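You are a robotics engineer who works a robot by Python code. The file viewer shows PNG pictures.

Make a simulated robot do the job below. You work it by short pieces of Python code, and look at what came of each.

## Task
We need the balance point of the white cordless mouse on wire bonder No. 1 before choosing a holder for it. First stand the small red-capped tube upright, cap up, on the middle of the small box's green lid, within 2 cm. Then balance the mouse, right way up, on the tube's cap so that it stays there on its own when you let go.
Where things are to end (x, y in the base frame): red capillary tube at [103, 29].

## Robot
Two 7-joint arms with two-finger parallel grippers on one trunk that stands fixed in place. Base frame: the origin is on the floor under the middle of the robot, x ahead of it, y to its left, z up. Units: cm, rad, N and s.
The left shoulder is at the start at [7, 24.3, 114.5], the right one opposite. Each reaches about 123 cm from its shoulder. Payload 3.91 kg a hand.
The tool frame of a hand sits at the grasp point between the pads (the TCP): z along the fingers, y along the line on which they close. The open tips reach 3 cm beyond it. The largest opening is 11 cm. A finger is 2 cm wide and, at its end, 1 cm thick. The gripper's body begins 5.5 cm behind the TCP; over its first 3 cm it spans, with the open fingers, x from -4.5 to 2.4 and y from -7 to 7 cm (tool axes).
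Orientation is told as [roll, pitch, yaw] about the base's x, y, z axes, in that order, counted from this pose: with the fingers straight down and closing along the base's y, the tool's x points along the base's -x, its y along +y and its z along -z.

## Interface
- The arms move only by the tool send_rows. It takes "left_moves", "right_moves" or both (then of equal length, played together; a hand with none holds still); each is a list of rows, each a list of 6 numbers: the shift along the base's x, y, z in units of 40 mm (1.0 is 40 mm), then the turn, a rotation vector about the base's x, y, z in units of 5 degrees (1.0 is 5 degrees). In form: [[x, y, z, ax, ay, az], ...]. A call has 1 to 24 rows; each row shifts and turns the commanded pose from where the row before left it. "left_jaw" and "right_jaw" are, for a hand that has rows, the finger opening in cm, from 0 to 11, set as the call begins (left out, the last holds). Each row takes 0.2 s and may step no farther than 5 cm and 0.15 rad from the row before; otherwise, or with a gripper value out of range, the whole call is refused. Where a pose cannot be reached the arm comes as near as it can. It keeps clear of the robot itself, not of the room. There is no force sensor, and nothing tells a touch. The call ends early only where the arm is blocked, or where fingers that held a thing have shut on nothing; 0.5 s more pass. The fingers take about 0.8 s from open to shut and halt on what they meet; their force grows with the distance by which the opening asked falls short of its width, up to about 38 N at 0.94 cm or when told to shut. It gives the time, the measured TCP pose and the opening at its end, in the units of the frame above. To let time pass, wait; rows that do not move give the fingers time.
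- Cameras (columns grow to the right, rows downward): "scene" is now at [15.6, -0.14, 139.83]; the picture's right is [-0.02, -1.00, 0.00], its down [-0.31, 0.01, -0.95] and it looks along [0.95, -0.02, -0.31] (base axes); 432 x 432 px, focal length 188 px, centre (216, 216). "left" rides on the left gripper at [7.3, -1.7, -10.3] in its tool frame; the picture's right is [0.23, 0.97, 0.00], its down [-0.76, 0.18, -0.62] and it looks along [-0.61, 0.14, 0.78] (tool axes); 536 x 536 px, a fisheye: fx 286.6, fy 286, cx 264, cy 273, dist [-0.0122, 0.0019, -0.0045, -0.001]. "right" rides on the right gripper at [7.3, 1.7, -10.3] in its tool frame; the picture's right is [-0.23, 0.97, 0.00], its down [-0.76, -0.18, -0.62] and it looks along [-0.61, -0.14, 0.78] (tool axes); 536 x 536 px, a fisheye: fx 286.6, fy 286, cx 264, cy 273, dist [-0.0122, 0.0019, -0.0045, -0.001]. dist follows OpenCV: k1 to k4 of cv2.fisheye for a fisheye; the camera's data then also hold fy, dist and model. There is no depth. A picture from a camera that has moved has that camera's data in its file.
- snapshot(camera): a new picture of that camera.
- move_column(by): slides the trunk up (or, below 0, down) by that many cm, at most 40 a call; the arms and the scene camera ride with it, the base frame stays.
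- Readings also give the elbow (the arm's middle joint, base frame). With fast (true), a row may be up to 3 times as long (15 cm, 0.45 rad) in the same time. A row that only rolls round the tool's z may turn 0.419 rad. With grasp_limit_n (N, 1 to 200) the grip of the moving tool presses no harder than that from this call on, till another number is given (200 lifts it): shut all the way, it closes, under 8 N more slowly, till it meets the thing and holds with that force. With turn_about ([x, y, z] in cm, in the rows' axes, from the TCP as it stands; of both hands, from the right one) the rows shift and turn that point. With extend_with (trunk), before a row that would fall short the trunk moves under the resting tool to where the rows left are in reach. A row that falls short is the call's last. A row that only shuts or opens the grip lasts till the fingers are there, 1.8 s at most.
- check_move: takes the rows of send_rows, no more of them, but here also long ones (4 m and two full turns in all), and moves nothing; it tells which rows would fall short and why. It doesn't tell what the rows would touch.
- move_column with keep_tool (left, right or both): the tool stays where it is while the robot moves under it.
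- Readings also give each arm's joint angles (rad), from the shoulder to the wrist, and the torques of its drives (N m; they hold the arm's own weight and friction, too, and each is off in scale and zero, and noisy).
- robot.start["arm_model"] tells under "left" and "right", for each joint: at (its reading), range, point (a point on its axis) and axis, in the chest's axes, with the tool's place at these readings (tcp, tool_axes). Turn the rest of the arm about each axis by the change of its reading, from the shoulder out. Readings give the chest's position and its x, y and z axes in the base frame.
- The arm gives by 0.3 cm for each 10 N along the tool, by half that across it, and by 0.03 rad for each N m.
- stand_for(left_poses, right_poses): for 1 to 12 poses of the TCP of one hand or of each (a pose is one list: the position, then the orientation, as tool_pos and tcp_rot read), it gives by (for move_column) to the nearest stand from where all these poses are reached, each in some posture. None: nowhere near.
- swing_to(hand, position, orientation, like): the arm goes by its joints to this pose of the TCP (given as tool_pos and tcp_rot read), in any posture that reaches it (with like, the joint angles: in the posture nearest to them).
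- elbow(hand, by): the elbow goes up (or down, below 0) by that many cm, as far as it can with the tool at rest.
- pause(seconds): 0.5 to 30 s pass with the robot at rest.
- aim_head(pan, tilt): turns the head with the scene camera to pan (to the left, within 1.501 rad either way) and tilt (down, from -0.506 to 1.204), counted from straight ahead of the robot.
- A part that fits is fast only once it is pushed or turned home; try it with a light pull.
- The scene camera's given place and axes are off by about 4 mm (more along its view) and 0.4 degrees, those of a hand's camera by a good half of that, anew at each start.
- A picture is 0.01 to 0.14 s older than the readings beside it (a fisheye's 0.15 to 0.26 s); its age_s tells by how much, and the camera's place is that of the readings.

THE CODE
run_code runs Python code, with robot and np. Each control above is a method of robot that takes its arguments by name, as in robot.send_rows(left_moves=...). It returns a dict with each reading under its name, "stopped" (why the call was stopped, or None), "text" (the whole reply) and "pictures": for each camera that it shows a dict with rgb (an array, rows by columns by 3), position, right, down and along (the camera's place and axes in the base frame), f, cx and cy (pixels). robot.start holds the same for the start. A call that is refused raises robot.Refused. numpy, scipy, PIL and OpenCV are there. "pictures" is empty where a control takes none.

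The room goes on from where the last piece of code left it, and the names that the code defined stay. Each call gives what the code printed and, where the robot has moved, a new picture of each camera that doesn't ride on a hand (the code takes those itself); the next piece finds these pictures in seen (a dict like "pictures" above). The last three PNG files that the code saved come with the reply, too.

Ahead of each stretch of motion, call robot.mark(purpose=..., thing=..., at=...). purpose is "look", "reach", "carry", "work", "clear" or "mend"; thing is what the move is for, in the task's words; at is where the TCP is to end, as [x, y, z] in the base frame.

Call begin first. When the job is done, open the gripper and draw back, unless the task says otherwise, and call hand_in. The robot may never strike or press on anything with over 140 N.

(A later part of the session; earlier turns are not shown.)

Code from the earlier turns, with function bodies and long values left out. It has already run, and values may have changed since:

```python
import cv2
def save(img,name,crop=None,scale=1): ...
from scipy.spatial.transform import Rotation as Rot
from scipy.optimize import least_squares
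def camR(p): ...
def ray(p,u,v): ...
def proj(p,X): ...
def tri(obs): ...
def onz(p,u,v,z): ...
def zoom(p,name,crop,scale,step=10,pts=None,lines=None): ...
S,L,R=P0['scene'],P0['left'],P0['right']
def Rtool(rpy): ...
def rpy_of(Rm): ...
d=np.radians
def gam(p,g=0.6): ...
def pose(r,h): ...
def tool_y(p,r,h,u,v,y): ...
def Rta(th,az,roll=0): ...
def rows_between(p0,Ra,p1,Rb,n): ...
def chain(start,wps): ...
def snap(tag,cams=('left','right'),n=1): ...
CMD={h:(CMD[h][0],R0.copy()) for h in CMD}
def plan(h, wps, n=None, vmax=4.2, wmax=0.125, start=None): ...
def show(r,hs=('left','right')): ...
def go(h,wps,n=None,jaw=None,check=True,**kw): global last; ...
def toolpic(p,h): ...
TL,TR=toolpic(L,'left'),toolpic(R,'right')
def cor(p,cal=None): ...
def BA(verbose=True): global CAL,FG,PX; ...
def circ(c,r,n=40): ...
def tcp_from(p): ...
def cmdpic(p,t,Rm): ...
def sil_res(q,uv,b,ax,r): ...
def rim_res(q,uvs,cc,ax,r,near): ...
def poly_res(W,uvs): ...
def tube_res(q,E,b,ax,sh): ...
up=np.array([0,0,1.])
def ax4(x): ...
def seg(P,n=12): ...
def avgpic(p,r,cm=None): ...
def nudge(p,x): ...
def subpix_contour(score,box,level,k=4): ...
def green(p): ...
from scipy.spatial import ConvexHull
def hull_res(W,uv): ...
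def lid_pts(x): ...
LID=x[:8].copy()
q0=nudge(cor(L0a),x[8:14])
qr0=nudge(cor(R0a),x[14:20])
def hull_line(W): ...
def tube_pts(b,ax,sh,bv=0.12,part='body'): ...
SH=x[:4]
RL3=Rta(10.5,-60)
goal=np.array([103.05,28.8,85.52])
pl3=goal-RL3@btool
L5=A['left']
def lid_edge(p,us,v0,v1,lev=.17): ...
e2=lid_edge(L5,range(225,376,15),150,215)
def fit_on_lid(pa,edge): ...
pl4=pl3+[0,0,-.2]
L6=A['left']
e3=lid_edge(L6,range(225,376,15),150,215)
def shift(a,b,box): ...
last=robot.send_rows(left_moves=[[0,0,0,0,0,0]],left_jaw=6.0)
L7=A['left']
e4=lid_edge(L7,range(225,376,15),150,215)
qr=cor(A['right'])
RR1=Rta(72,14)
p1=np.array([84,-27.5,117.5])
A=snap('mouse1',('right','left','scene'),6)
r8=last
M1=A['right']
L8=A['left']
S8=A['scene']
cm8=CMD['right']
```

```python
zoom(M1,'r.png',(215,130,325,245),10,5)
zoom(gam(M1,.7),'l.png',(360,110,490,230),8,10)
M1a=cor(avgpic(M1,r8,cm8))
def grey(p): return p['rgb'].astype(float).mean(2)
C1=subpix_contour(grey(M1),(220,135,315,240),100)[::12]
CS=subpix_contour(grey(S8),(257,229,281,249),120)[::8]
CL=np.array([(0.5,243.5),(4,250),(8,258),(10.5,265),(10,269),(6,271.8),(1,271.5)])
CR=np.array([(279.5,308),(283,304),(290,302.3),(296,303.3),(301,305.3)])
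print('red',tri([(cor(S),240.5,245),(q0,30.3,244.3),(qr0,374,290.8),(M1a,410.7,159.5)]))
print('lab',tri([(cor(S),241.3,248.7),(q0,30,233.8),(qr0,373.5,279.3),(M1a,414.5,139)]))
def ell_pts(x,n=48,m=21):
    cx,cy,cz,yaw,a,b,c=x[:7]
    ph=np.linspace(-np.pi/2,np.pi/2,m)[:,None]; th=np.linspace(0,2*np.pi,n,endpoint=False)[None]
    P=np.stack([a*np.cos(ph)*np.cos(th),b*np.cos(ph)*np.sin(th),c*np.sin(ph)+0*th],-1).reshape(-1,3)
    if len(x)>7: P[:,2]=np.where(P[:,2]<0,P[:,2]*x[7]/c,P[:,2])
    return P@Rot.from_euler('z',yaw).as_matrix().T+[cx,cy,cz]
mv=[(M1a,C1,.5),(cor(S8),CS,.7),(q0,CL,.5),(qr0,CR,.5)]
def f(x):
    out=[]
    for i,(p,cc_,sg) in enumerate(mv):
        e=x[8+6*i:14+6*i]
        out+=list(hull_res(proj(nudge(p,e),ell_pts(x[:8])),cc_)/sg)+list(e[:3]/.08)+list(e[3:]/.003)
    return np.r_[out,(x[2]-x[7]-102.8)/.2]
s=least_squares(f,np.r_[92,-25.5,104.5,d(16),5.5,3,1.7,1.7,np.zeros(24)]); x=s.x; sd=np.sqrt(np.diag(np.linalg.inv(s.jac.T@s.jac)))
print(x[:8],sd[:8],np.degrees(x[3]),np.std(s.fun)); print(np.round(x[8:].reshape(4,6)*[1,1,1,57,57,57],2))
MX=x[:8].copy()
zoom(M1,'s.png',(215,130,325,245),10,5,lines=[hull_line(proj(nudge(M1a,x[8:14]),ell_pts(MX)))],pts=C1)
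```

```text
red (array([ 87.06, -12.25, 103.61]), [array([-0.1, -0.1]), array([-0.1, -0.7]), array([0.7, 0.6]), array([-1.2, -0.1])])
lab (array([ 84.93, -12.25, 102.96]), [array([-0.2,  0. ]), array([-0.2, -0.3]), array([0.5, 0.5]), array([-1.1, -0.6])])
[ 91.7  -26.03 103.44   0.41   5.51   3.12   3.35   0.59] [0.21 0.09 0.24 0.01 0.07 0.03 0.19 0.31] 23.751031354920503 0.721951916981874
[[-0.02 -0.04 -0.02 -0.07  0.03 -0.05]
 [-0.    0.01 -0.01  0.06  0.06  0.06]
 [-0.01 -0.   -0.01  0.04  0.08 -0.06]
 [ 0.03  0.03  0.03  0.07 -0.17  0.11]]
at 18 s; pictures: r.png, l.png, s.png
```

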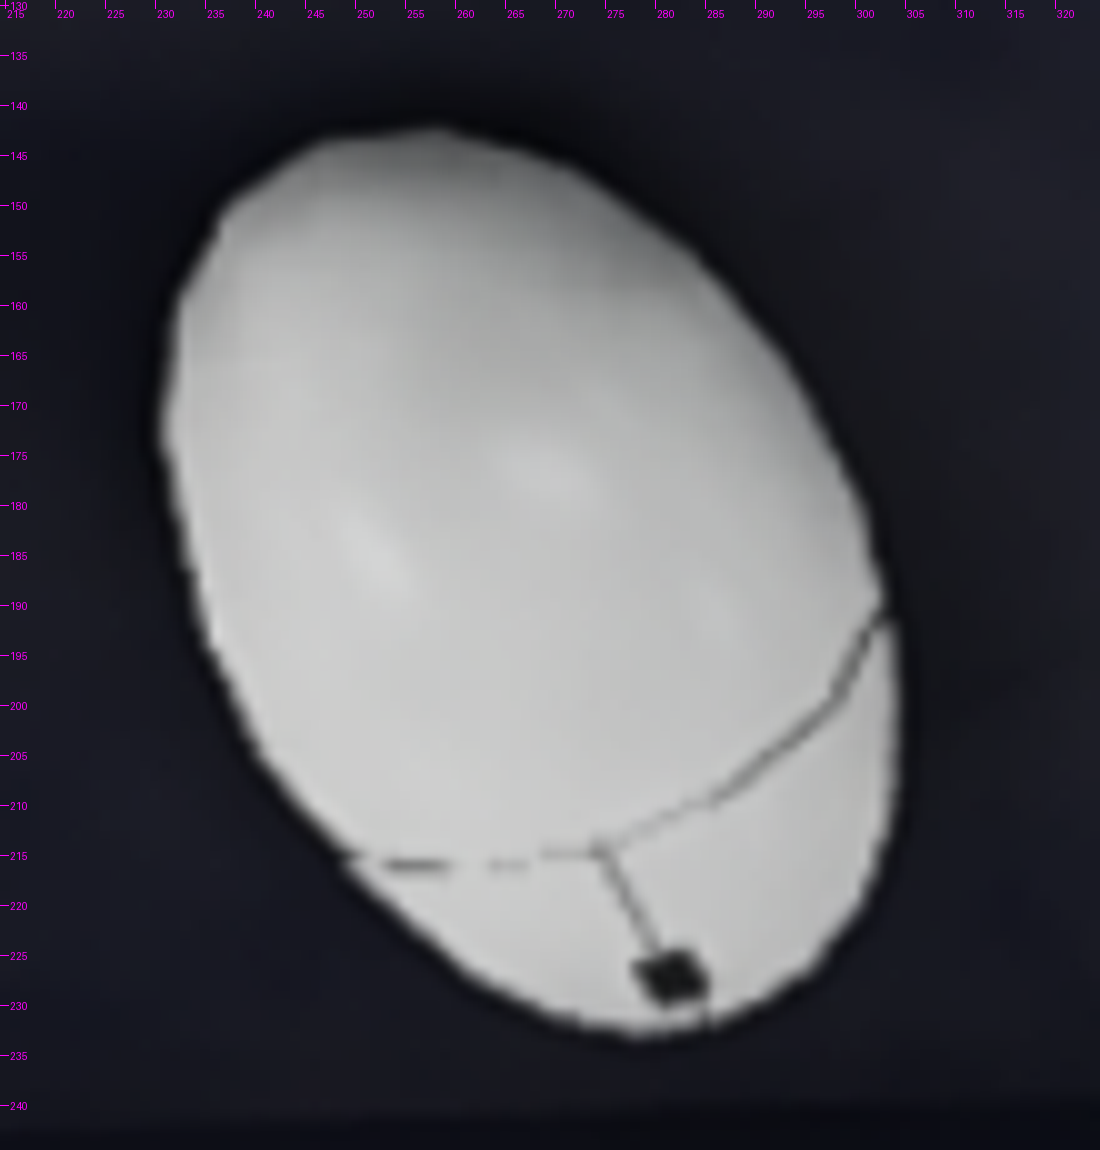

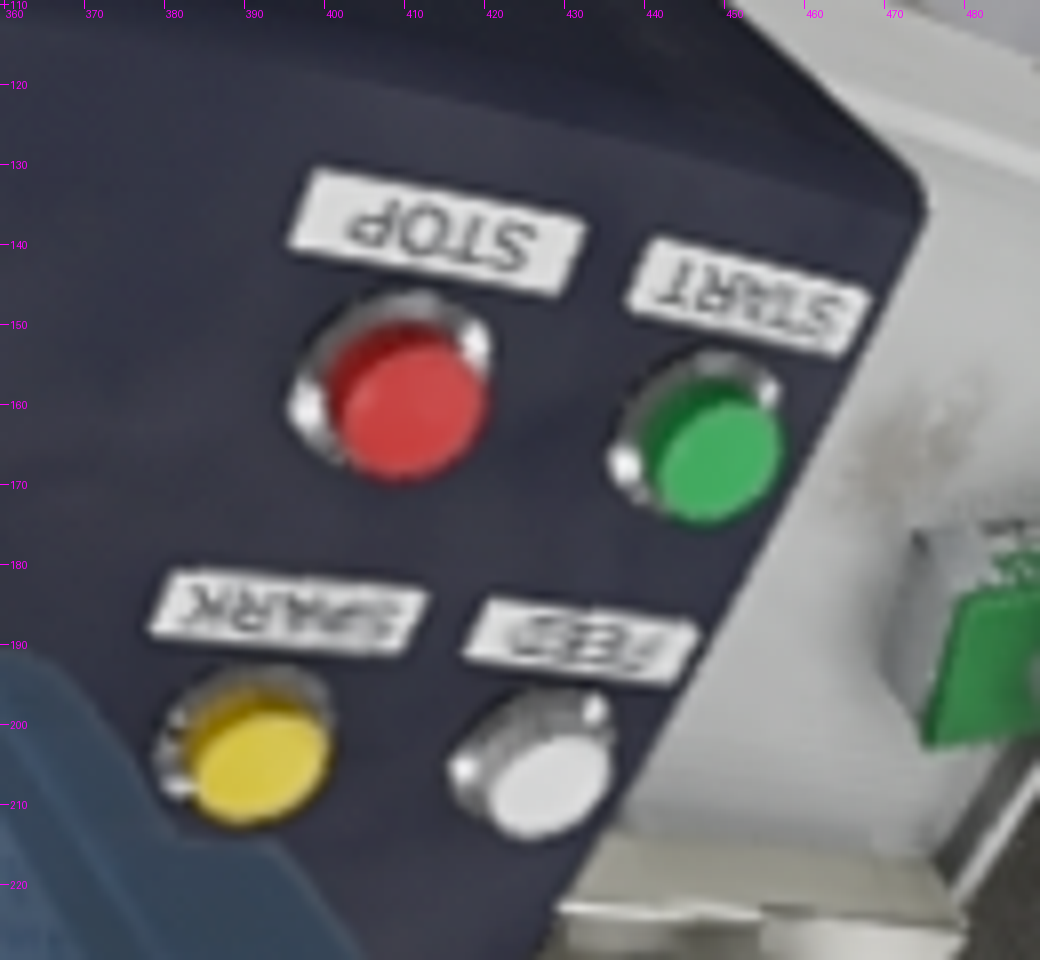

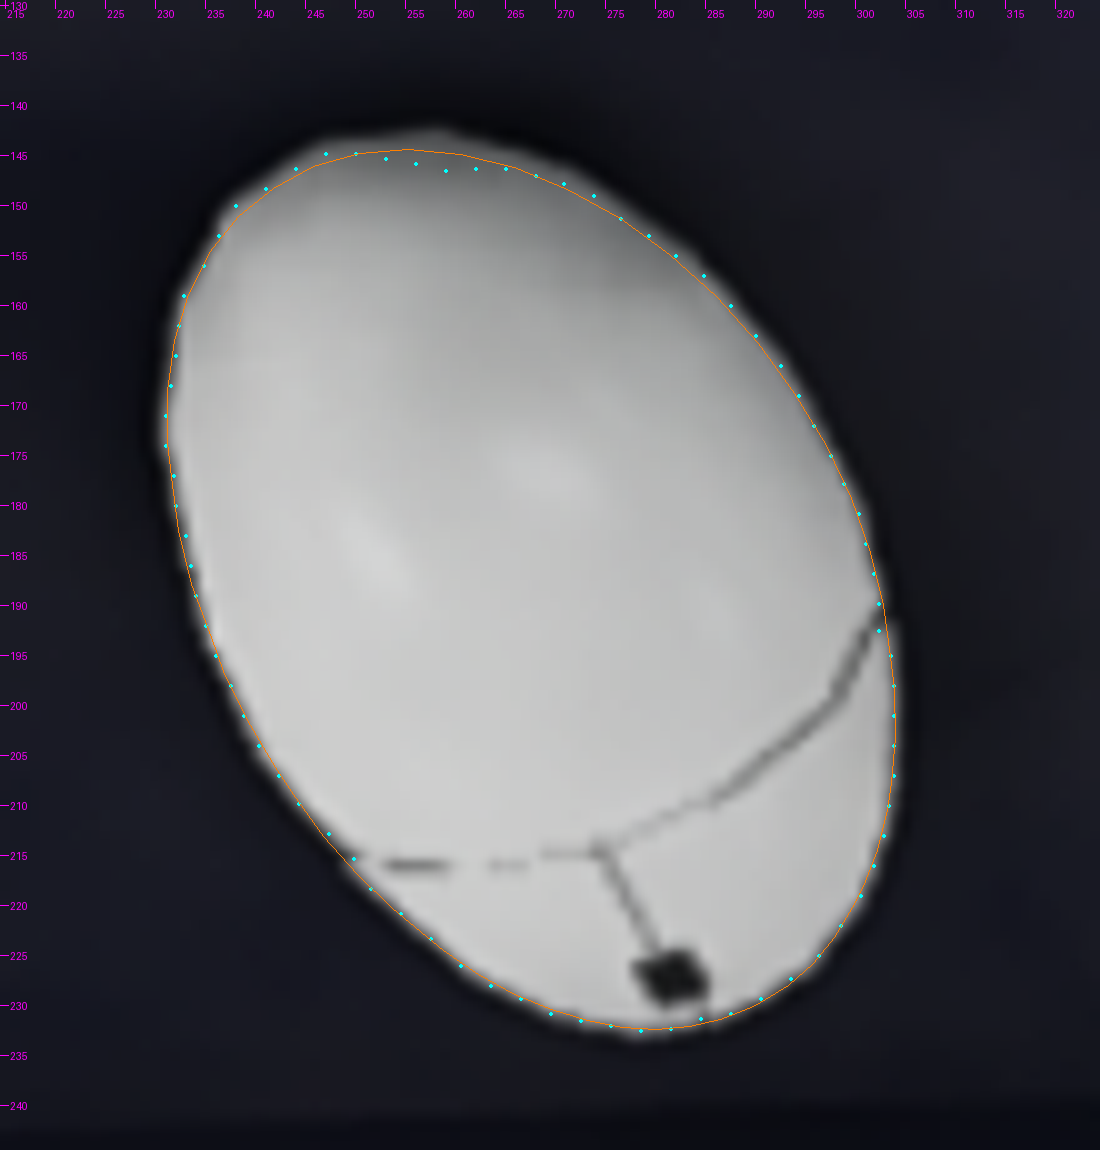

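```python
CAPXY=np.array([103.15,28.7]); CAPZ=85.37+5.6
def rgrasp(cxy,zb,th,az,ahead=0.4,clear=0.15):
    Rm=Rta(th,az); f=np.array([np.cos(d(az)),np.sin(d(az)),0])
    corner=np.r_[cxy,zb+clear]+f*ahead
    return corner-Rm@[1,0,3],Rm
def lguard(az,short=1.8,gap=.3):
    Rm=Rta(0,az); return np.r_[CAPXY,CAPZ-gap-1]-Rm[:,2]*short,Rm
for th in (25,35,45):
    for azr,azl in ((30,-60),(40,-60),(40,-70)):
        g,Rg=rgrasp(MX[:2],102.85,th,23.75); pp,Rp=rgrasp(CAPXY,CAPZ,th,azr)
        rr=chain(CMD['right'],[(g+[-7,-3,2],Rg,5),(g,Rg,2),(g+[0,0,6],Rg,1),(pp+[-6,-12,18],Rp,7),(pp+[0,0,4],Rp,4),(pp,Rp,4)])
        lg=lguard(azl); ll=chain(CMD['left'],[(lg[0],lg[1],3),(lg[0],lg[1],20)])
        print(th,azr,azl,robot.check_move(left_moves=ll,right_moves=rr)['text'])
```

```text
25 30 -60 every row is in reach
25 40 -60 every row is in reach
25 40 -70 every row is in reach
35 30 -60 every row is in reach
35 40 -60 every row is in reach
35 40 -70 every row is in reach
45 30 -60 every row is in reach
45 40 -60 every row is in reach
45 40 -70 every row is in reach
at 18 s; pictures: scene
```

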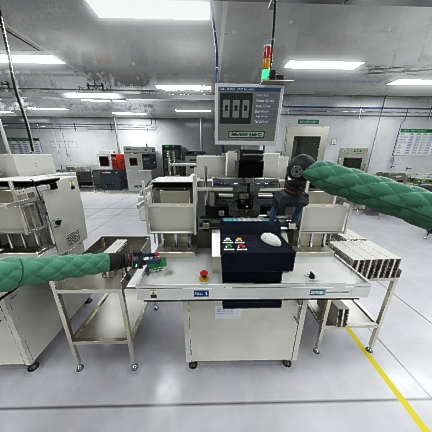

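```python
for azr,azl in ((20,-60),(10,-60),(0,-60),(-20,-60)):
    pp,Rp=rgrasp(CAPXY,CAPZ,25,azr)
    rr=chain(CMD['right'],[(pp+[-6,-12,18],Rp,10),(pp+[0,0,4],Rp,4),(pp,Rp,4)])
    lg=lguard(azl); ll=chain(CMD['left'],[(lg[0],lg[1],3),(lg[0],lg[1],15)])
    print(azr,azl,robot.check_move(left_moves=ll,right_moves=rr)['text'])
g,RG=rgrasp(MX[:2],102.85,25,23.75)
fw=np.array([np.cos(d(23.75)),np.sin(d(23.75)),0])
robot.mark(purpose='reach',thing='white cordless mouse',at=[float(x) for x in g])
go('right',[(g-fw*6+[0,0,1.8],RG)],n=9)
A=snap('mouse2',('right','scene'),6); r9=last
for k in A: A[k]['cam']=k
M2=A['right']; cm9=CMD['right']; M2a=cor(avgpic(M2,r9,cm9))
save(M2['rgb'],'r.png',None,2)
W=proj(M2a,ell_pts(MX)); c0=W.mean(0).astype(int)
zoom(gam(M2,.7),'s.png',(c0[0]-65,c0[1]-50,c0[0]+65,c0[1]+60),9,5,lines=[hull_line(W)])
```

```text
20 -60 every row is in reach
10 -60 every row is in reach
0 -60 every row is in reach
-20 -60 every row is in reach
9 rows
t 20.9 stopped None
right [84.15, -29.24, 107.11] [-0.005, -1.129, 0.411] open 8.98 cmd [ 84.48 -29.21 106.97] [-0.0, -1.134, 0.415] 
  q [1.424, 1.141, -1.365, 2.025, 0.852, -0.695, 0.773] elbow [32.65, -72.12, 111.42] tq [22.76, 3.64, 22.42, 1.15, -0.31, 0.76, 0.02]
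at 21 s; pictures: scene, r.png, s.png
```

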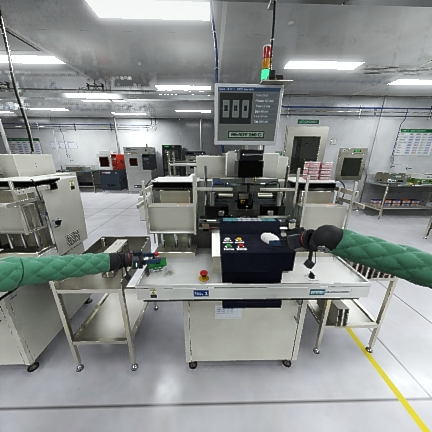

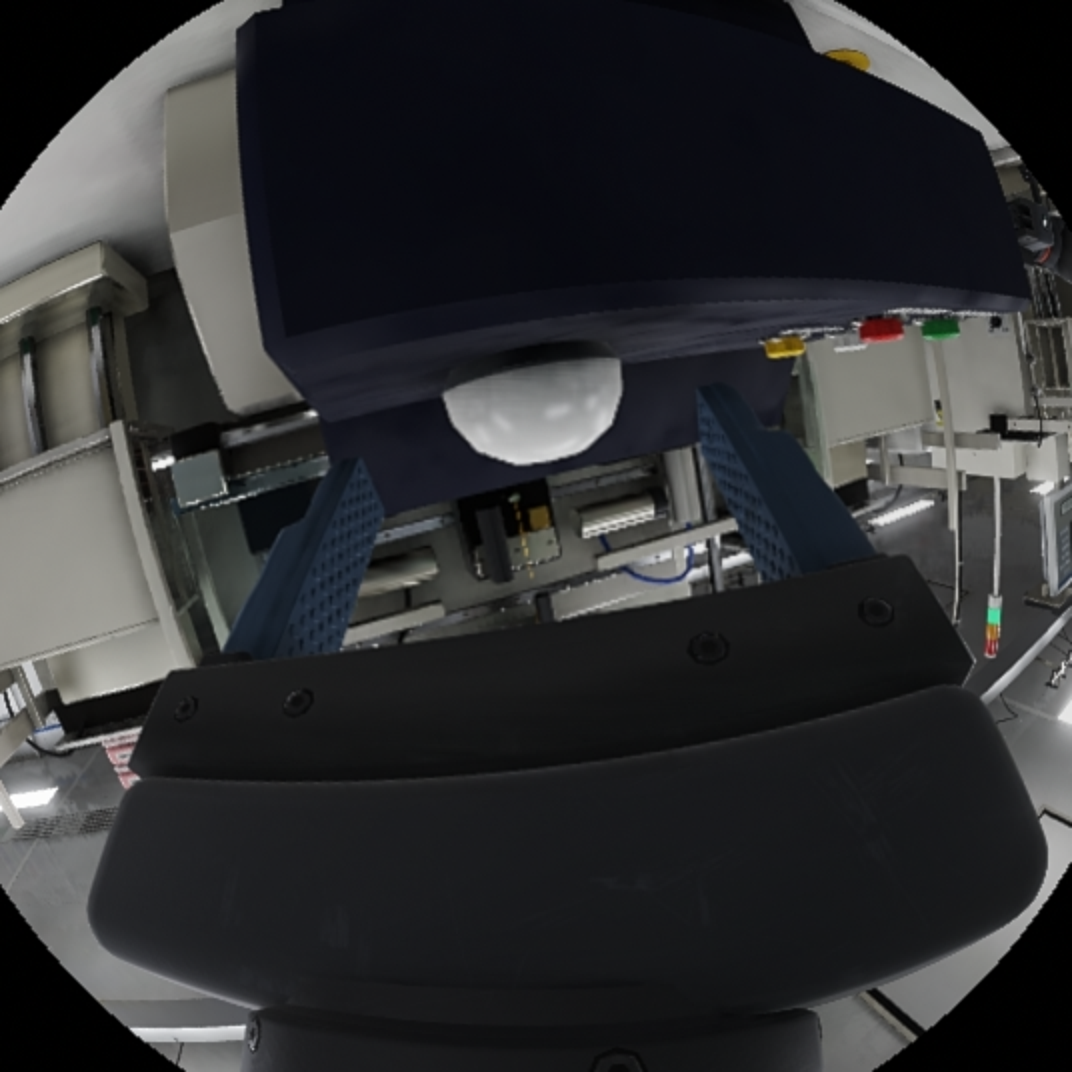

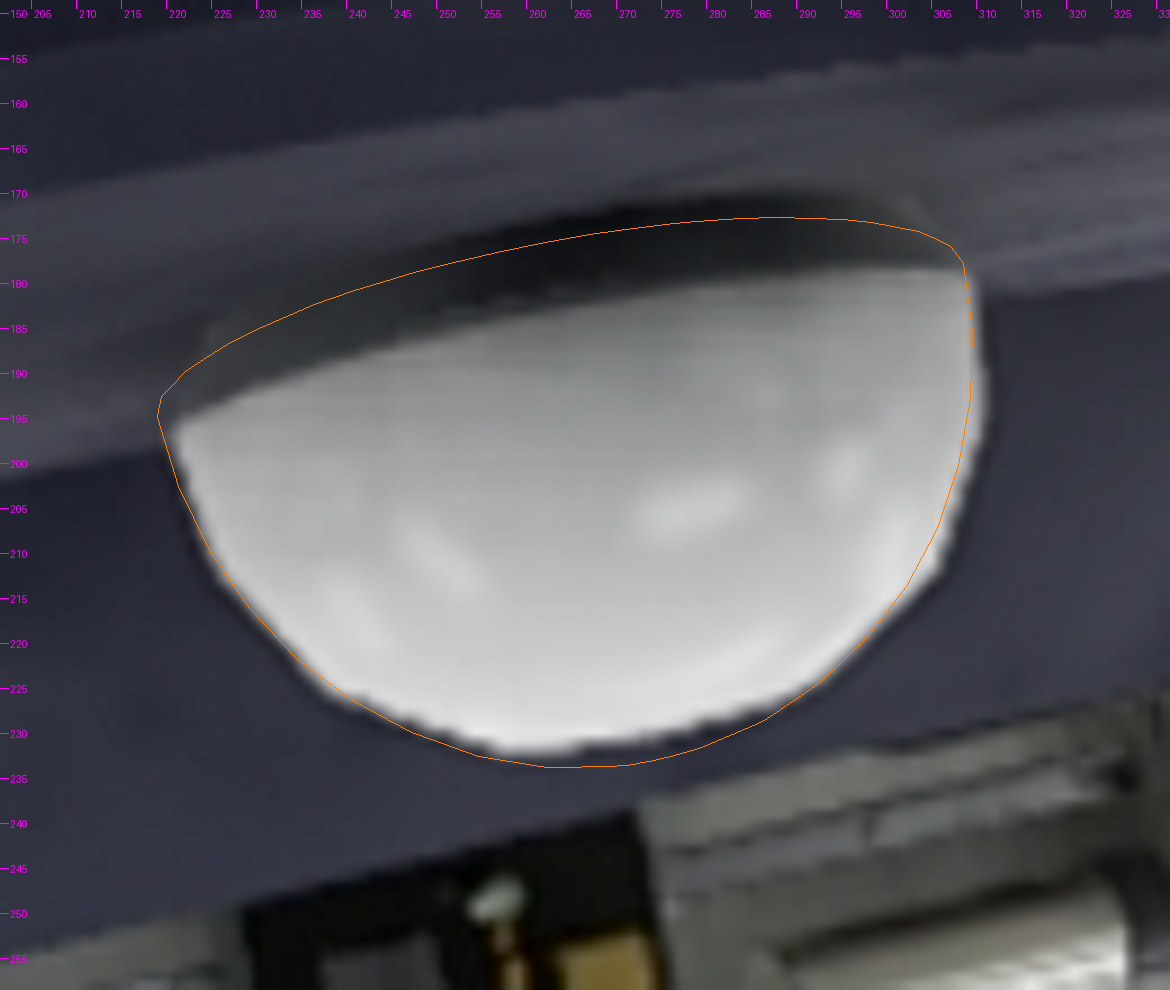

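```python
def stretch(p,lo,hi):
    q=dict(p); q['rgb']=np.clip((p['rgb'].astype(float)-lo)/(hi-lo)*255,0,255).astype(np.uint8); return q
from scipy.ndimage import map_coordinates,gaussian_filter
def refine(p,C,w=3):
    # move closed-contour points to the steepest edge along the outward normal
    g=gaussian_filter(grey(p),.5); H=ConvexHull(C).equations; out=[]
    for uv in C:
        n=H[np.argmax(H[:,:2]@uv+H[:,2]),:2]; tt=np.linspace(-w,w,8*w+1); P=uv+np.outer(tt,n)
        v=map_coordinates(g,[P[:,1],P[:,0]],order=3); gr=np.abs(np.gradient(v)); wt=np.clip(gr-gr.max()*.5,0,None)
        out.append(uv+n*(wt@tt)/wt.sum())
    return np.array(out)
C1=refine(M1,subpix_contour(grey(M1),(220,135,315,240),70)[::12])
C2=refine(M2,subpix_contour(grey(M2),(212,172,318,236),70)[::12])
def dome_local(a,b,c,n=48,m=12):
    ph=np.linspace(0,np.pi/2,m)[:,None]; th=np.linspace(0,2*np.pi,n,endpoint=False)[None]
    return np.stack([a*np.cos(ph)*np.cos(th),b*np.cos(ph)*np.sin(th),c*np.sin(ph)+0*th],-1).reshape(-1,3)
def dome_pts(x): return dome_local(*x[4:7])@Rot.from_euler('z',x[3]).as_matrix().T+x[:3]
mv=[(M1a,C1,.5),(M2a,C2,.5),(cor(S8),CS,.9),(q0,CL,.5),(qr0,CR,.5)]
def f(x):
    out=[]
    for i,(p,cc_,sg) in enumerate(mv):
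        e=x[7+6*i:13+6*i]
        out+=list(hull_res(proj(nudge(p,e),dome_pts(x[:7])),cc_)/sg)+list(e[:3]/.08)+list(e[3:]/.003)
    return np.array(out)
s=least_squares(f,np.r_[MX[:7],np.zeros(30)]); x=s.x; sd=np.sqrt(np.diag(np.linalg.inv(s.jac.T@s.jac)))
print(x[:7],sd[:7],np.degrees(x[3]),np.std(s.fun)); print(np.round(x[7:].reshape(5,6)*[1,1,1,57,57,57],2))
MD=x[:7].copy(); m1=nudge(M1a,x[7:13]); m2=nudge(M2a,x[13:19]); e_m2=x[13:19].copy()
def ring(x,z,k=1,n=60):
    th=np.linspace(0,2*np.pi,n); return np.c_[k*x[4]*np.cos(th),k*x[5]*np.sin(th),np.full(n,z)]@Rot.from_euler('z',x[3]).as_matrix().T+x[:3]
zoom(stretch(M2,0,60),'s.png',(205,150,325,215),10,5,lines=[proj(m2,ring(MD,-.6,.95))])
zoom(M2,'l.png',(205,160,325,245),8,5,lines=[hull_line(proj(m2,dome_pts(MD)))],pts=C2)
zoom(M1,'r.png',(215,130,325,245),7,5,lines=[hull_line(proj(m1,dome_pts(MD)))],pts=C1)
print(tcp_from(M2)[0],r9['right_tool_pos'],cm9[0])
```

```text
[ 91.64 -26.01 103.59   0.39   5.67   3.14   2.99] [0.12 0.07 0.08 0.   0.04 0.02 0.02] 22.073877385865803 0.6734781058338907
[[-0.01 -0.03  0.   -0.04  0.   -0.04]
 [-0.01  0.   -0.02 -0.09  0.09  0.  ]
 [-0.    0.01 -0.01  0.05  0.06  0.05]
 [-0.01 -0.01  0.   -0.03  0.04 -0.06]
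 [ 0.03  0.03  0.02  0.07 -0.14  0.1 ]]
[ 84.22 -29.32 107.1 ] [84.15, -29.24, 107.11] [ 84.48 -29.21 106.97]
at 21 s; pictures: s.png, l.png, r.png
```

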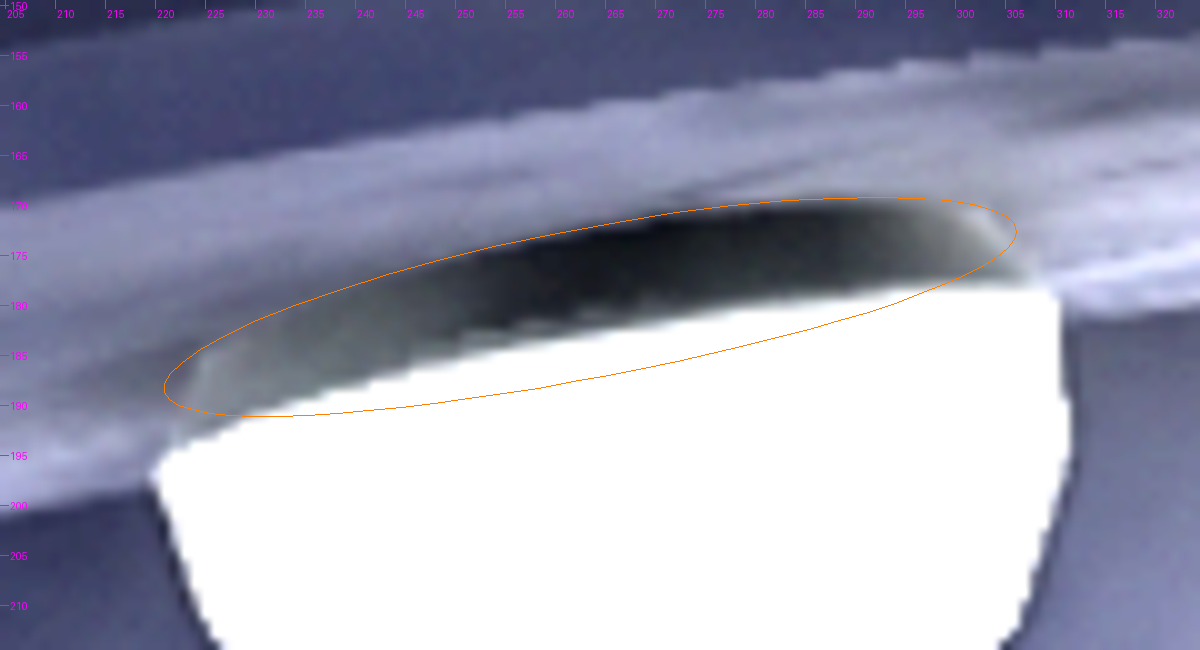

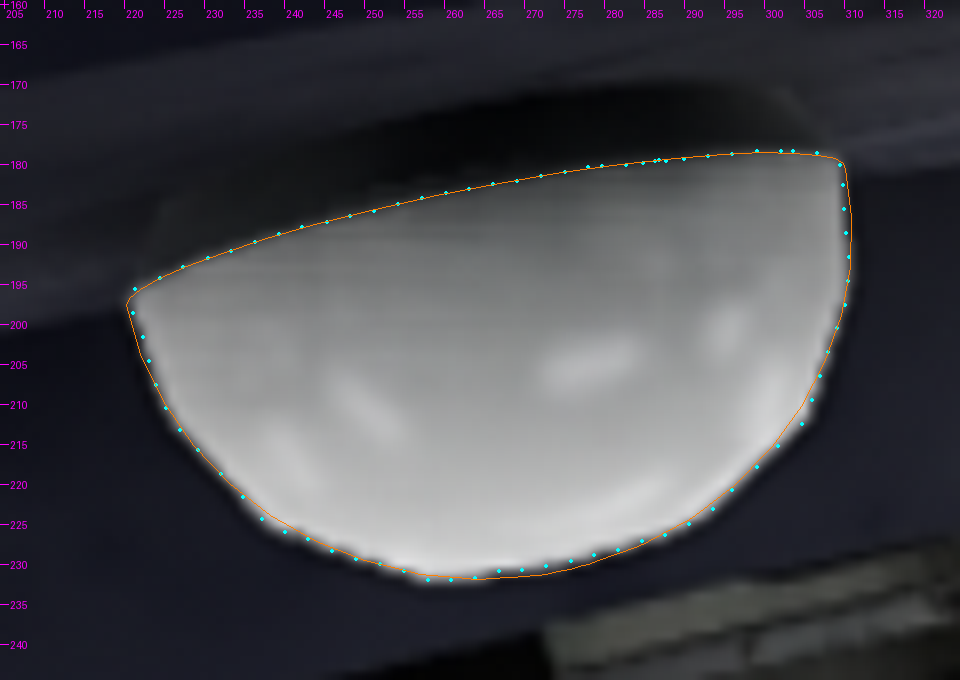

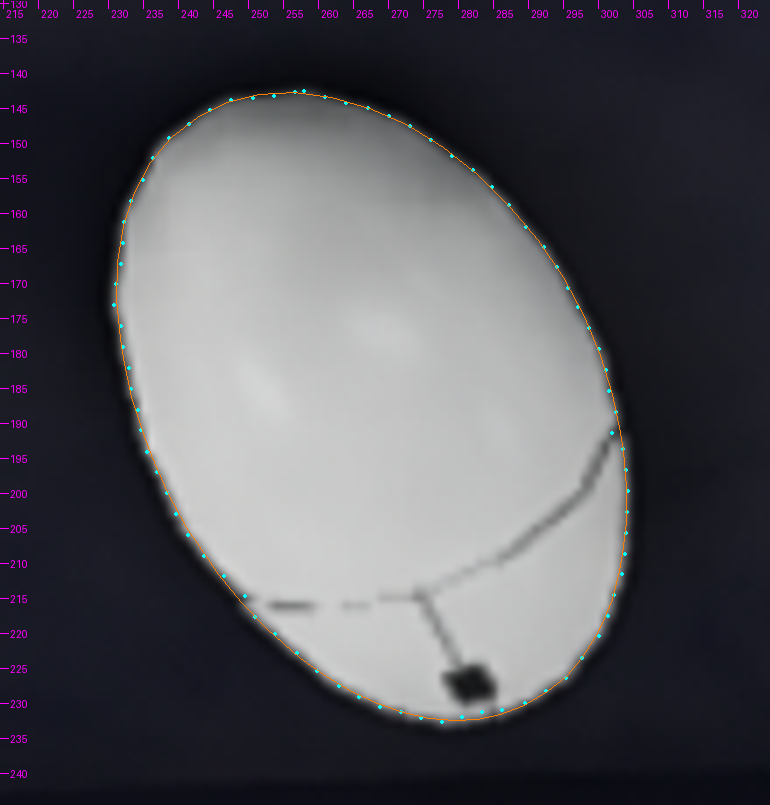

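```python
def go(h,wps,n=None,jaw=None,check=True,hold=0,**kw):
    global last
    rows=plan(h,wps,n,**{k:kw.pop(k) for k in ('vmax','wmax') if k in kw})+[[0.]*6]*hold
    assert len(rows)<=24,len(rows)
    if check:
        c=robot.check_move(**{h+'_moves':rows})['text']
        if 'every row is in reach' not in c: print('NOT MOVED',c); return None
    a={h+'_moves':rows}
    if jaw is not None: a[h+'_jaw']=jaw
    last=robot.send_rows(**a,**kw); CMD[h]=(np.array(wps[-1][0],float),wps[-1][1])
    print(len(rows),'rows'); show(last,(h,))
    return last
def uncor_tcp(q):
    T=cor(TL if q['cam']=='left' else TR); Rm=camR(q)@camR(T).T
    return q['position']-Rm@T['position'],Rm
offR=uncor_tcp(m2)[0]-cm9[0]; print('offset',offR)
g,RG=rgrasp(MD[:2],103.0,25,22.2,ahead=.35,clear=.2)
fw=np.array([np.cos(d(22.2)),np.sin(d(22.2)),0])
robot.mark(purpose='reach',thing='white cordless mouse',at=[float(x) for x in g])
go('right',[(g-offR,RG)],n=6,hold=1)
A=snap('mouse3',('right',),6); r10=last
M3=A['right']; M3['cam']='right'; cm10=CMD['right']; M3a=cor(avgpic(M3,r10,(cm10[0]+offR,cm10[1])))
print(g,tcp_from(M3)[0])
save(M3['rgb'],'r.png',None,2)
zoom(gam(M3,.7),'s.png',(165,160,375,300),6,10,lines=[hull_line(proj(M3a,dome_pts(MD)))])
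```

```text
offset [-0.2  -0.05  0.04]
7 rows
t 22.6 stopped None
right [89.82, -26.79, 105.54] [-0.001, -1.132, 0.392] open 8.98 cmd [ 90.04 -26.7  105.33] [-0.0, -1.134, 0.387] 
  q [1.414, 1.03, -1.375, 1.906, 0.801, -0.693, 0.794] elbow [37.67, -68.67, 110.61] tq [25.39, 4.06, 23.77, 1.29, -0.55, 0.82, 0.13]
[ 89.84 -26.74 105.37] [ 89.9  -26.85 105.63]
at 23 s; pictures: scene, r.png, s.png
```

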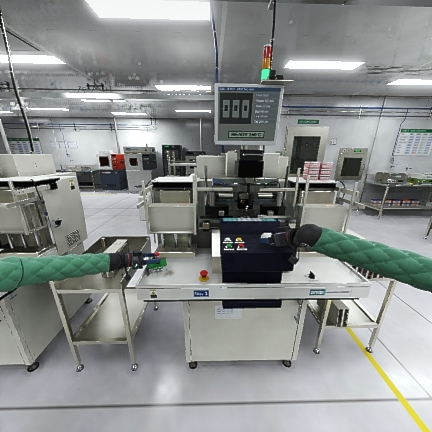

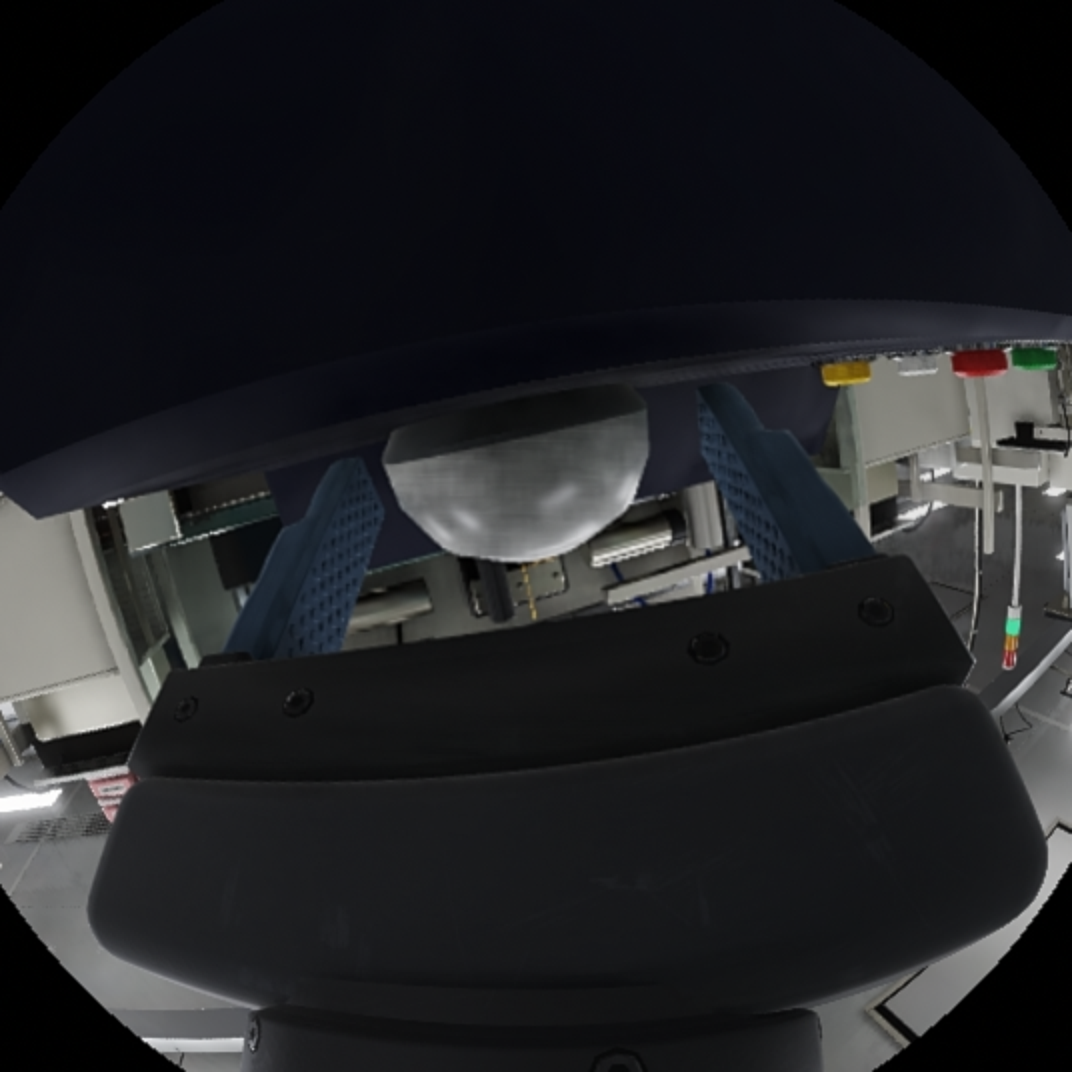

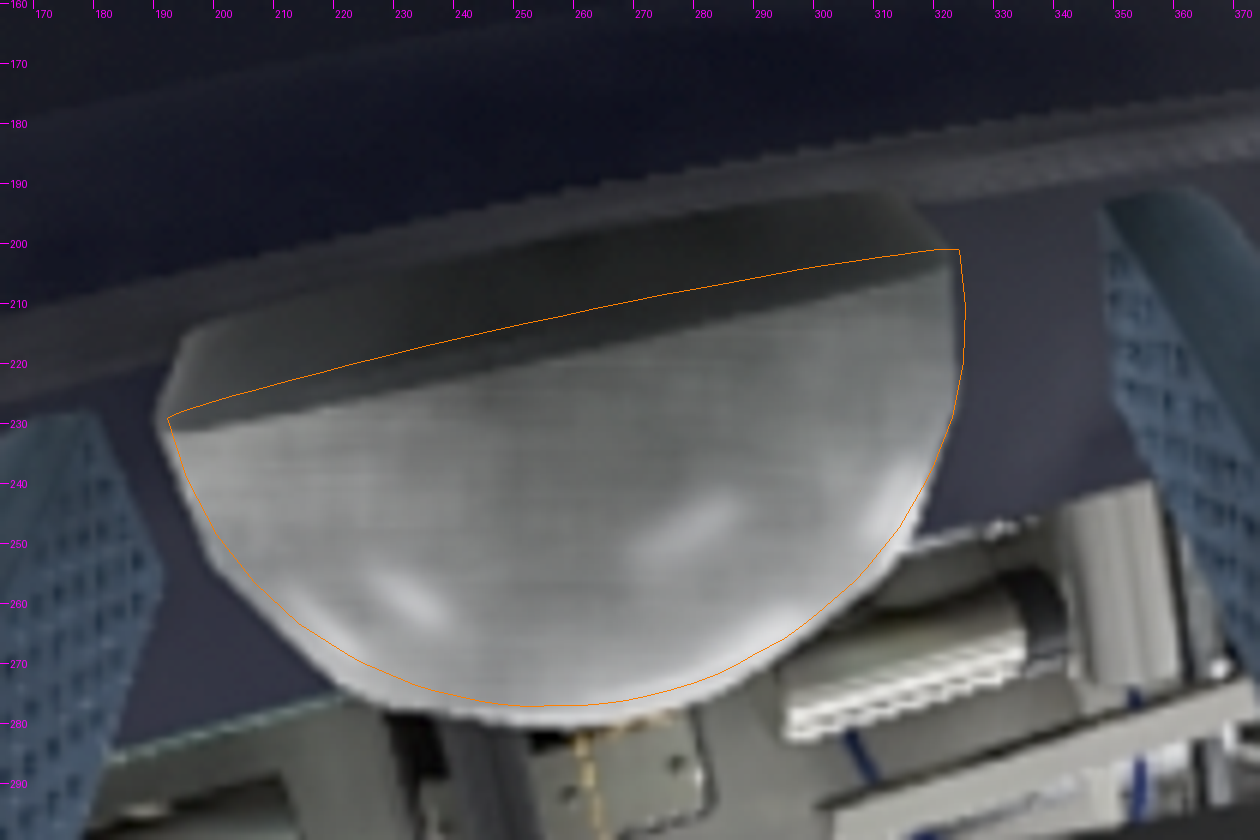

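```python
C3=np.array([(193,231.3),(205,229.3),(220,226.6),(240,222.6),(260,218.3),(280,213.8),(300,209),(320,204.2),(323.7,207),(324.3,218),(323,230),(318.5,242),(314,250.5),(304,260),(291,270),(280,275.7),(268,279.3),(255,280.7),(240,279.5),(229,278),(218,272),(208,262),(200,253.5),(195,242)],float)
C3=refine(M3,C3,2)
mv=[(M1a,C1,.5),(M2a,C2,.5),(M3a,C3,.7),(cor(S8),CS,.9),(q0,CL,.5),(qr0,CR,.5)]
def f(x):
    out=[]
    for i,(p,cc_,sg) in enumerate(mv):
        e=x[7+6*i:13+6*i]
        out+=list(hull_res(proj(nudge(p,e),dome_pts(x[:7])),cc_)/sg)+list(e[:3]/.08)+list(e[3:]/.003)
    return np.array(out)
s=least_squares(f,np.r_[MD,np.zeros(36)]); x=s.x; sd=np.sqrt(np.diag(np.linalg.inv(s.jac.T@s.jac)))
print(x[:7],sd[:7],np.degrees(x[3]),np.std(s.fun)); print(np.round(x[7:].reshape(6,6)*[1,1,1,57,57,57],2))
MD=x[:7].copy(); m1=nudge(M1a,x[7:13]); m2=nudge(M2a,x[13:19]); m3=nudge(M3a,x[19:25])
t,Rm=uncor_tcp(m3); Rmo=Rot.from_euler('z',MD[3]).as_matrix()
print('rim centre in tool',Rm.T@(MD[:3]-t),' finger corner rel. rim centre (mouse axes)',Rmo.T@(t+Rm@[1,0,3]-MD[:3]),np.degrees(rpy_of(Rm)))
zoom(gam(M3,.7),'s.png',(165,160,375,300),6,10,lines=[hull_line(proj(m3,dome_pts(MD))),proj(m3,ring(MD,-.65,.93))],pts=C3)
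```

```text
[ 91.71 -26.02 103.6    0.38   5.68   3.14   2.97] [0.1  0.06 0.06 0.   0.03 0.02 0.02] 22.01873599448349 0.8583646087098544
[[ 0.01 -0.04  0.01 -0.06 -0.05 -0.05]
 [ 0.06 -0.01  0.01 -0.12  0.2  -0.02]
 [-0.1   0.01 -0.05 -0.24  0.75  0.02]
 [ 0.    0.01 -0.01  0.05  0.04  0.05]
 [-0.   -0.01  0.   -0.04  0.02 -0.03]
 [ 0.03  0.03  0.03  0.06 -0.17  0.09]]
rim centre in tool [ 0.62 -0.05  2.6 ]  finger corner rel. rim centre (mouse axes) [ 0.19  0.05 -0.52] [  0.1  -64.13  22.27]
at 23 s; pictures: s.png
```

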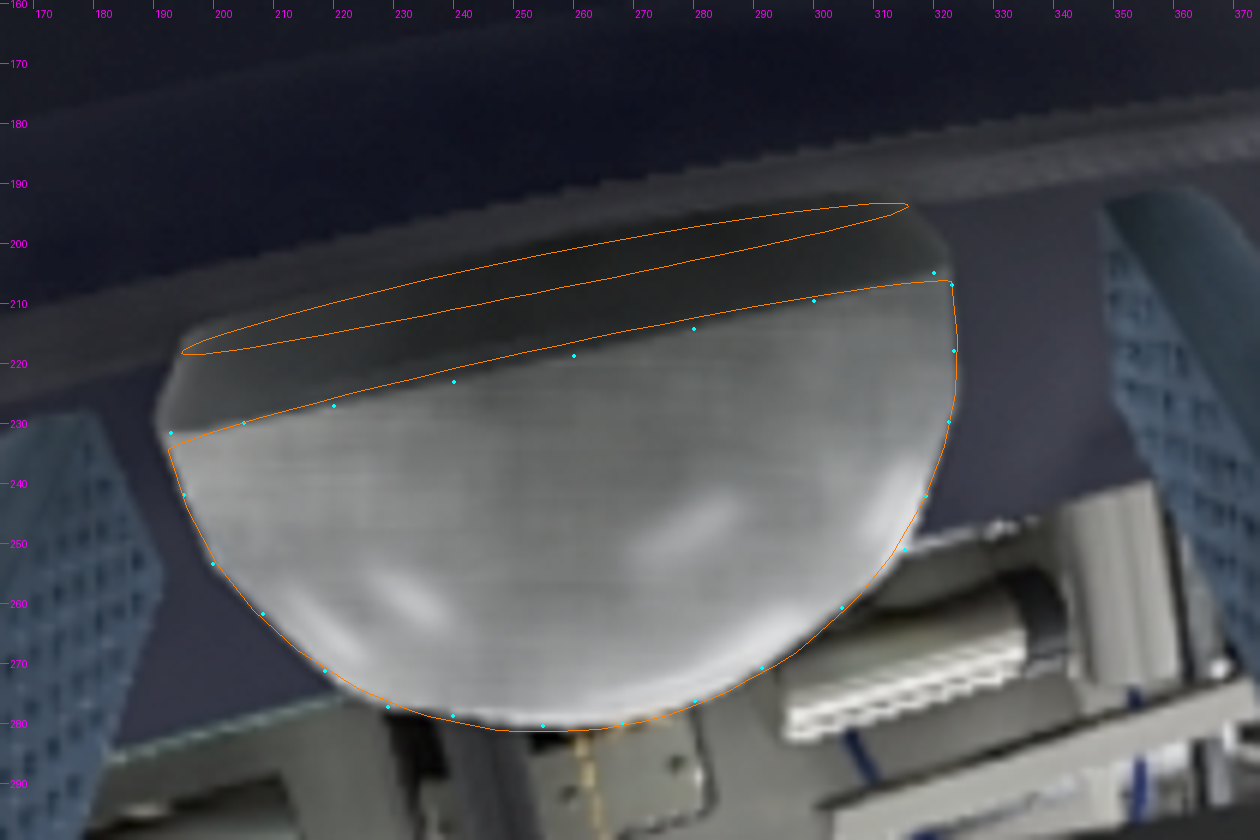

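```python
def near_rim(q,P):
    # P: closed ring; keep the half facing the camera
    cen=P[:-1].mean(0); T=np.roll(P[:-1],-1,0)-np.roll(P[:-1],1,0); nz=np.cross(P[0]-cen,P[len(P)//4]-cen); N=np.cross(T,nz)
    sc=((q['position']-P[:-1])*N).sum(1)/np.linalg.norm(N,axis=1); i=np.argmax(sc); n=len(P)-1
    return proj(q,P[:-1][(i+np.arange(-n//4-1,n//4+2))%n])
C3r,C3s=C3[:8],C3[8:]
CB3=np.array([(196,214),(205,210.7),(225,205.5),(250,199.5),(275,195.3),(295,192.7),(310,191.7)])
def f(x):
    out=[]
    for i,(p,cc_,sg) in enumerate(mv):
        e=x[9+6*i:15+6*i]; q=nudge(p,e)
        if i==2:
            cc_=C3s; out+=list(np.array(poly_res(near_rim(q,ring(x,0)),C3r))/.4)+list(np.array(poly_res(near_rim(q,ring(x,-x[7],x[8])),CB3))/.7)
        out+=list(hull_res(proj(q,dome_pts(x[:7])),cc_)/sg)+list(e[:3]/.08)+list(e[3:]/.002)
    return np.r_[out,(x[8]-.92)/.03]
s=least_squares(f,np.r_[MD,.7,.92,np.zeros(36)]); x=s.x; sd=np.sqrt(np.diag(np.linalg.inv(s.jac.T@s.jac)))
print(x[:9],sd[:9],np.degrees(x[3]),np.std(s.fun)); print(np.round(x[9:].reshape(6,6)*[1,1,1,57,57,57],2))
MD=x[:7].copy(); MB=x[7:9].copy(); m1=nudge(M1a,x[9:15]); m2=nudge(M2a,x[15:21]); m3=nudge(M3a,x[21:27])
t,Rm=uncor_tcp(m3); Rmo=Rot.from_euler('z',MD[3]).as_matrix()
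print('tcp',t,'rim centre in tool',Rm.T@(MD[:3]-t),' finger corner rel. rim centre (mouse axes)',Rmo.T@(t+Rm@[1,0,3]-MD[:3]),np.degrees(rpy_of(Rm)))
zoom(gam(M3,.7),'s.png',(165,160,375,300),6,10,lines=[hull_line(proj(m3,dome_pts(MD))),near_rim(m3,ring(MD,0)),near_rim(m3,ring(MD,-MB[0],MB[1]))],pts=C3)
```

```text
[ 91.58 -26.04 103.64   0.39   5.64   3.13   3.02   0.66   0.89] [0.09 0.05 0.05 0.   0.03 0.01 0.02 0.01 0.01] 22.1239138311321 0.7262742075174073
[[-0.02 -0.06 -0.   -0.04  0.01 -0.04]
 [-0.05 -0.02 -0.01 -0.01 -0.05 -0.02]
 [ 0.05  0.06 -0.03 -0.06  0.04  0.04]
 [-0.    0.01 -0.01  0.02  0.03  0.02]
 [-0.02 -0.03  0.01 -0.05  0.03 -0.08]
 [ 0.05  0.04  0.04  0.04 -0.11  0.06]]
tcp [ 89.9  -26.72 105.47] rim centre in tool [ 0.89 -0.01  2.42]  finger corner rel. rim centre (mouse axes) [ 0.48  0.02 -0.35] [ -0.14 -64.86  22.51]
at 23 s; pictures: s.png
```

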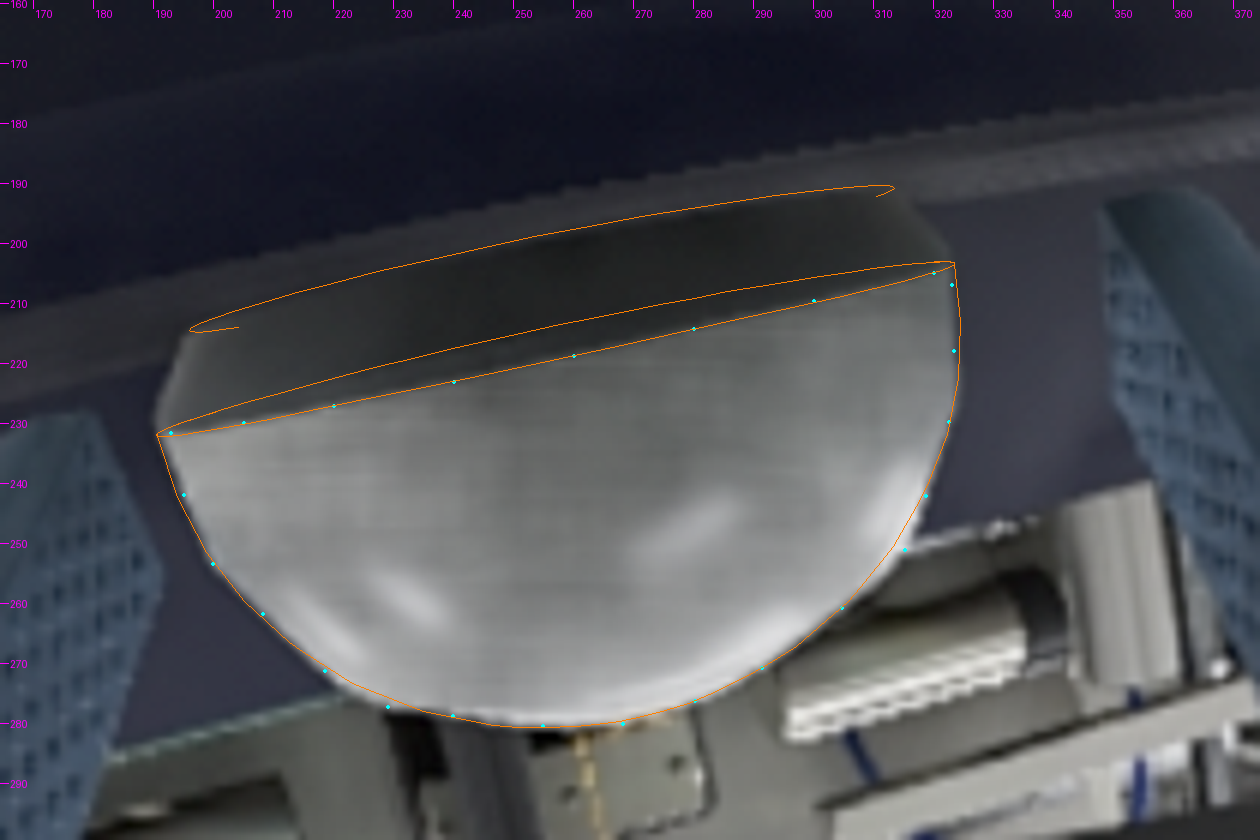

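```python
g2=CMD['right'][0]+[0,0,-.17]
go('right',[(g2,RG)],n=5,jaw=0,grasp_limit_n=15,check=False)
A=snap('mouse4',('right',),6); r11=last
M4=A['right']; M4['cam']='right'
zoom(gam(M4,.7),'s.png',(165,160,375,300),6,10,lines=[hull_line(proj(m3,dome_pts(MD))),near_rim(m3,ring(MD,0)),near_rim(m3,ring(MD,-MB[0],MB[1]))])
```

```text
5 rows
t 25.3 stopped None
right [89.89, -26.64, 105.49] [-0.006, -1.134, 0.391] open 6.14 cmd [ 90.04 -26.7  105.16] [-0.0, -1.134, 0.387] 
  q [1.408, 1.028, -1.37, 1.908, 0.787, -0.7, 0.806] elbow [38.06, -68.63, 110.46] tq [23.49, 2.04, 20.75, 2.29, -0.09, 0.71, 0.05]
at 25 s; pictures: scene, s.png
```

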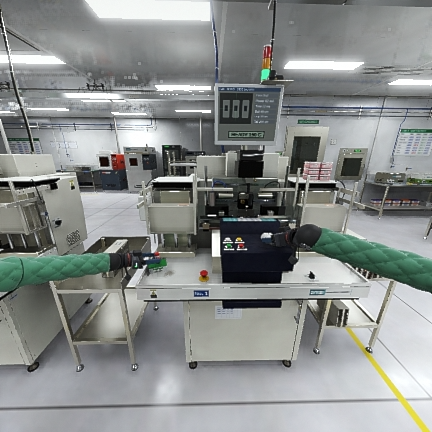

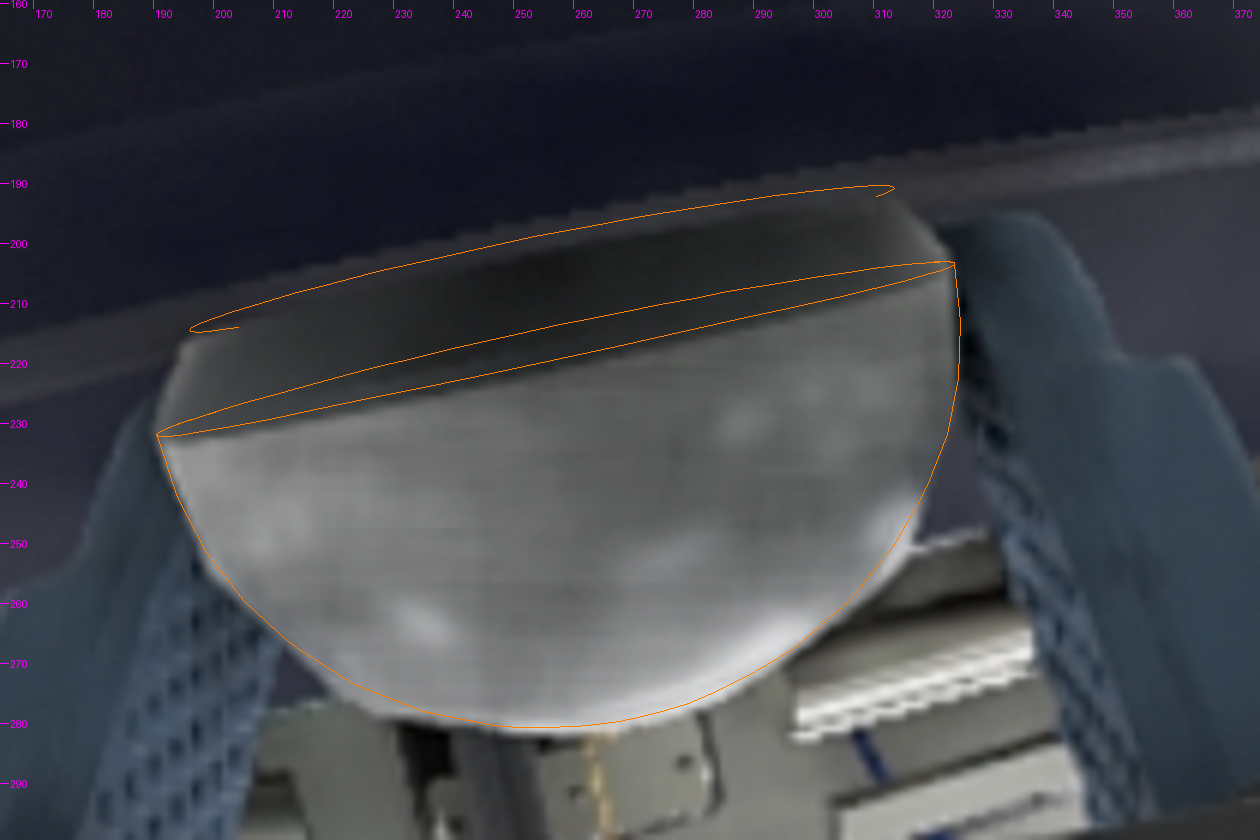

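```python
pp,Rp=rgrasp(CAPXY,CAPZ,25,35,ahead=.48,clear=.25)
robot.mark(purpose='carry',thing='white cordless mouse',at=[float(x) for x in pp])
go('right',[(g2+[0,0,2.2],RG)],n=4,check=False)
A=snap('mouse5',('right',),6); r12=last
M5=A['right']; M5['cam']='right'
print(shift(M4,M5,(215,205,305,275)))
zoom(gam(M5,.7),'s.png',(165,160,375,300),6,10,lines=[hull_line(proj(m3,dome_pts(MD))),near_rim(m3,ring(MD,0)),near_rim(m3,ring(MD,-MB[0],MB[1]))])
```

```text
4 rows
t 26.4 stopped None
right [89.93, -26.7, 107.36] [-0.006, -1.131, 0.387] open 6.14 cmd [ 90.04 -26.7  107.36] [-0.0, -1.134, 0.387] 
  q [1.433, 1.026, -1.361, 1.906, 0.829, -0.721, 0.78] elbow [38.1, -68.74, 111.0] tq [27.33, 2.34, 24.25, 0.54, -0.47, 1.13, 0.05]
(array([-0.45,  0.27], dtype=float32), 0.9209280879526873)
at 26 s; pictures: scene, s.png
```

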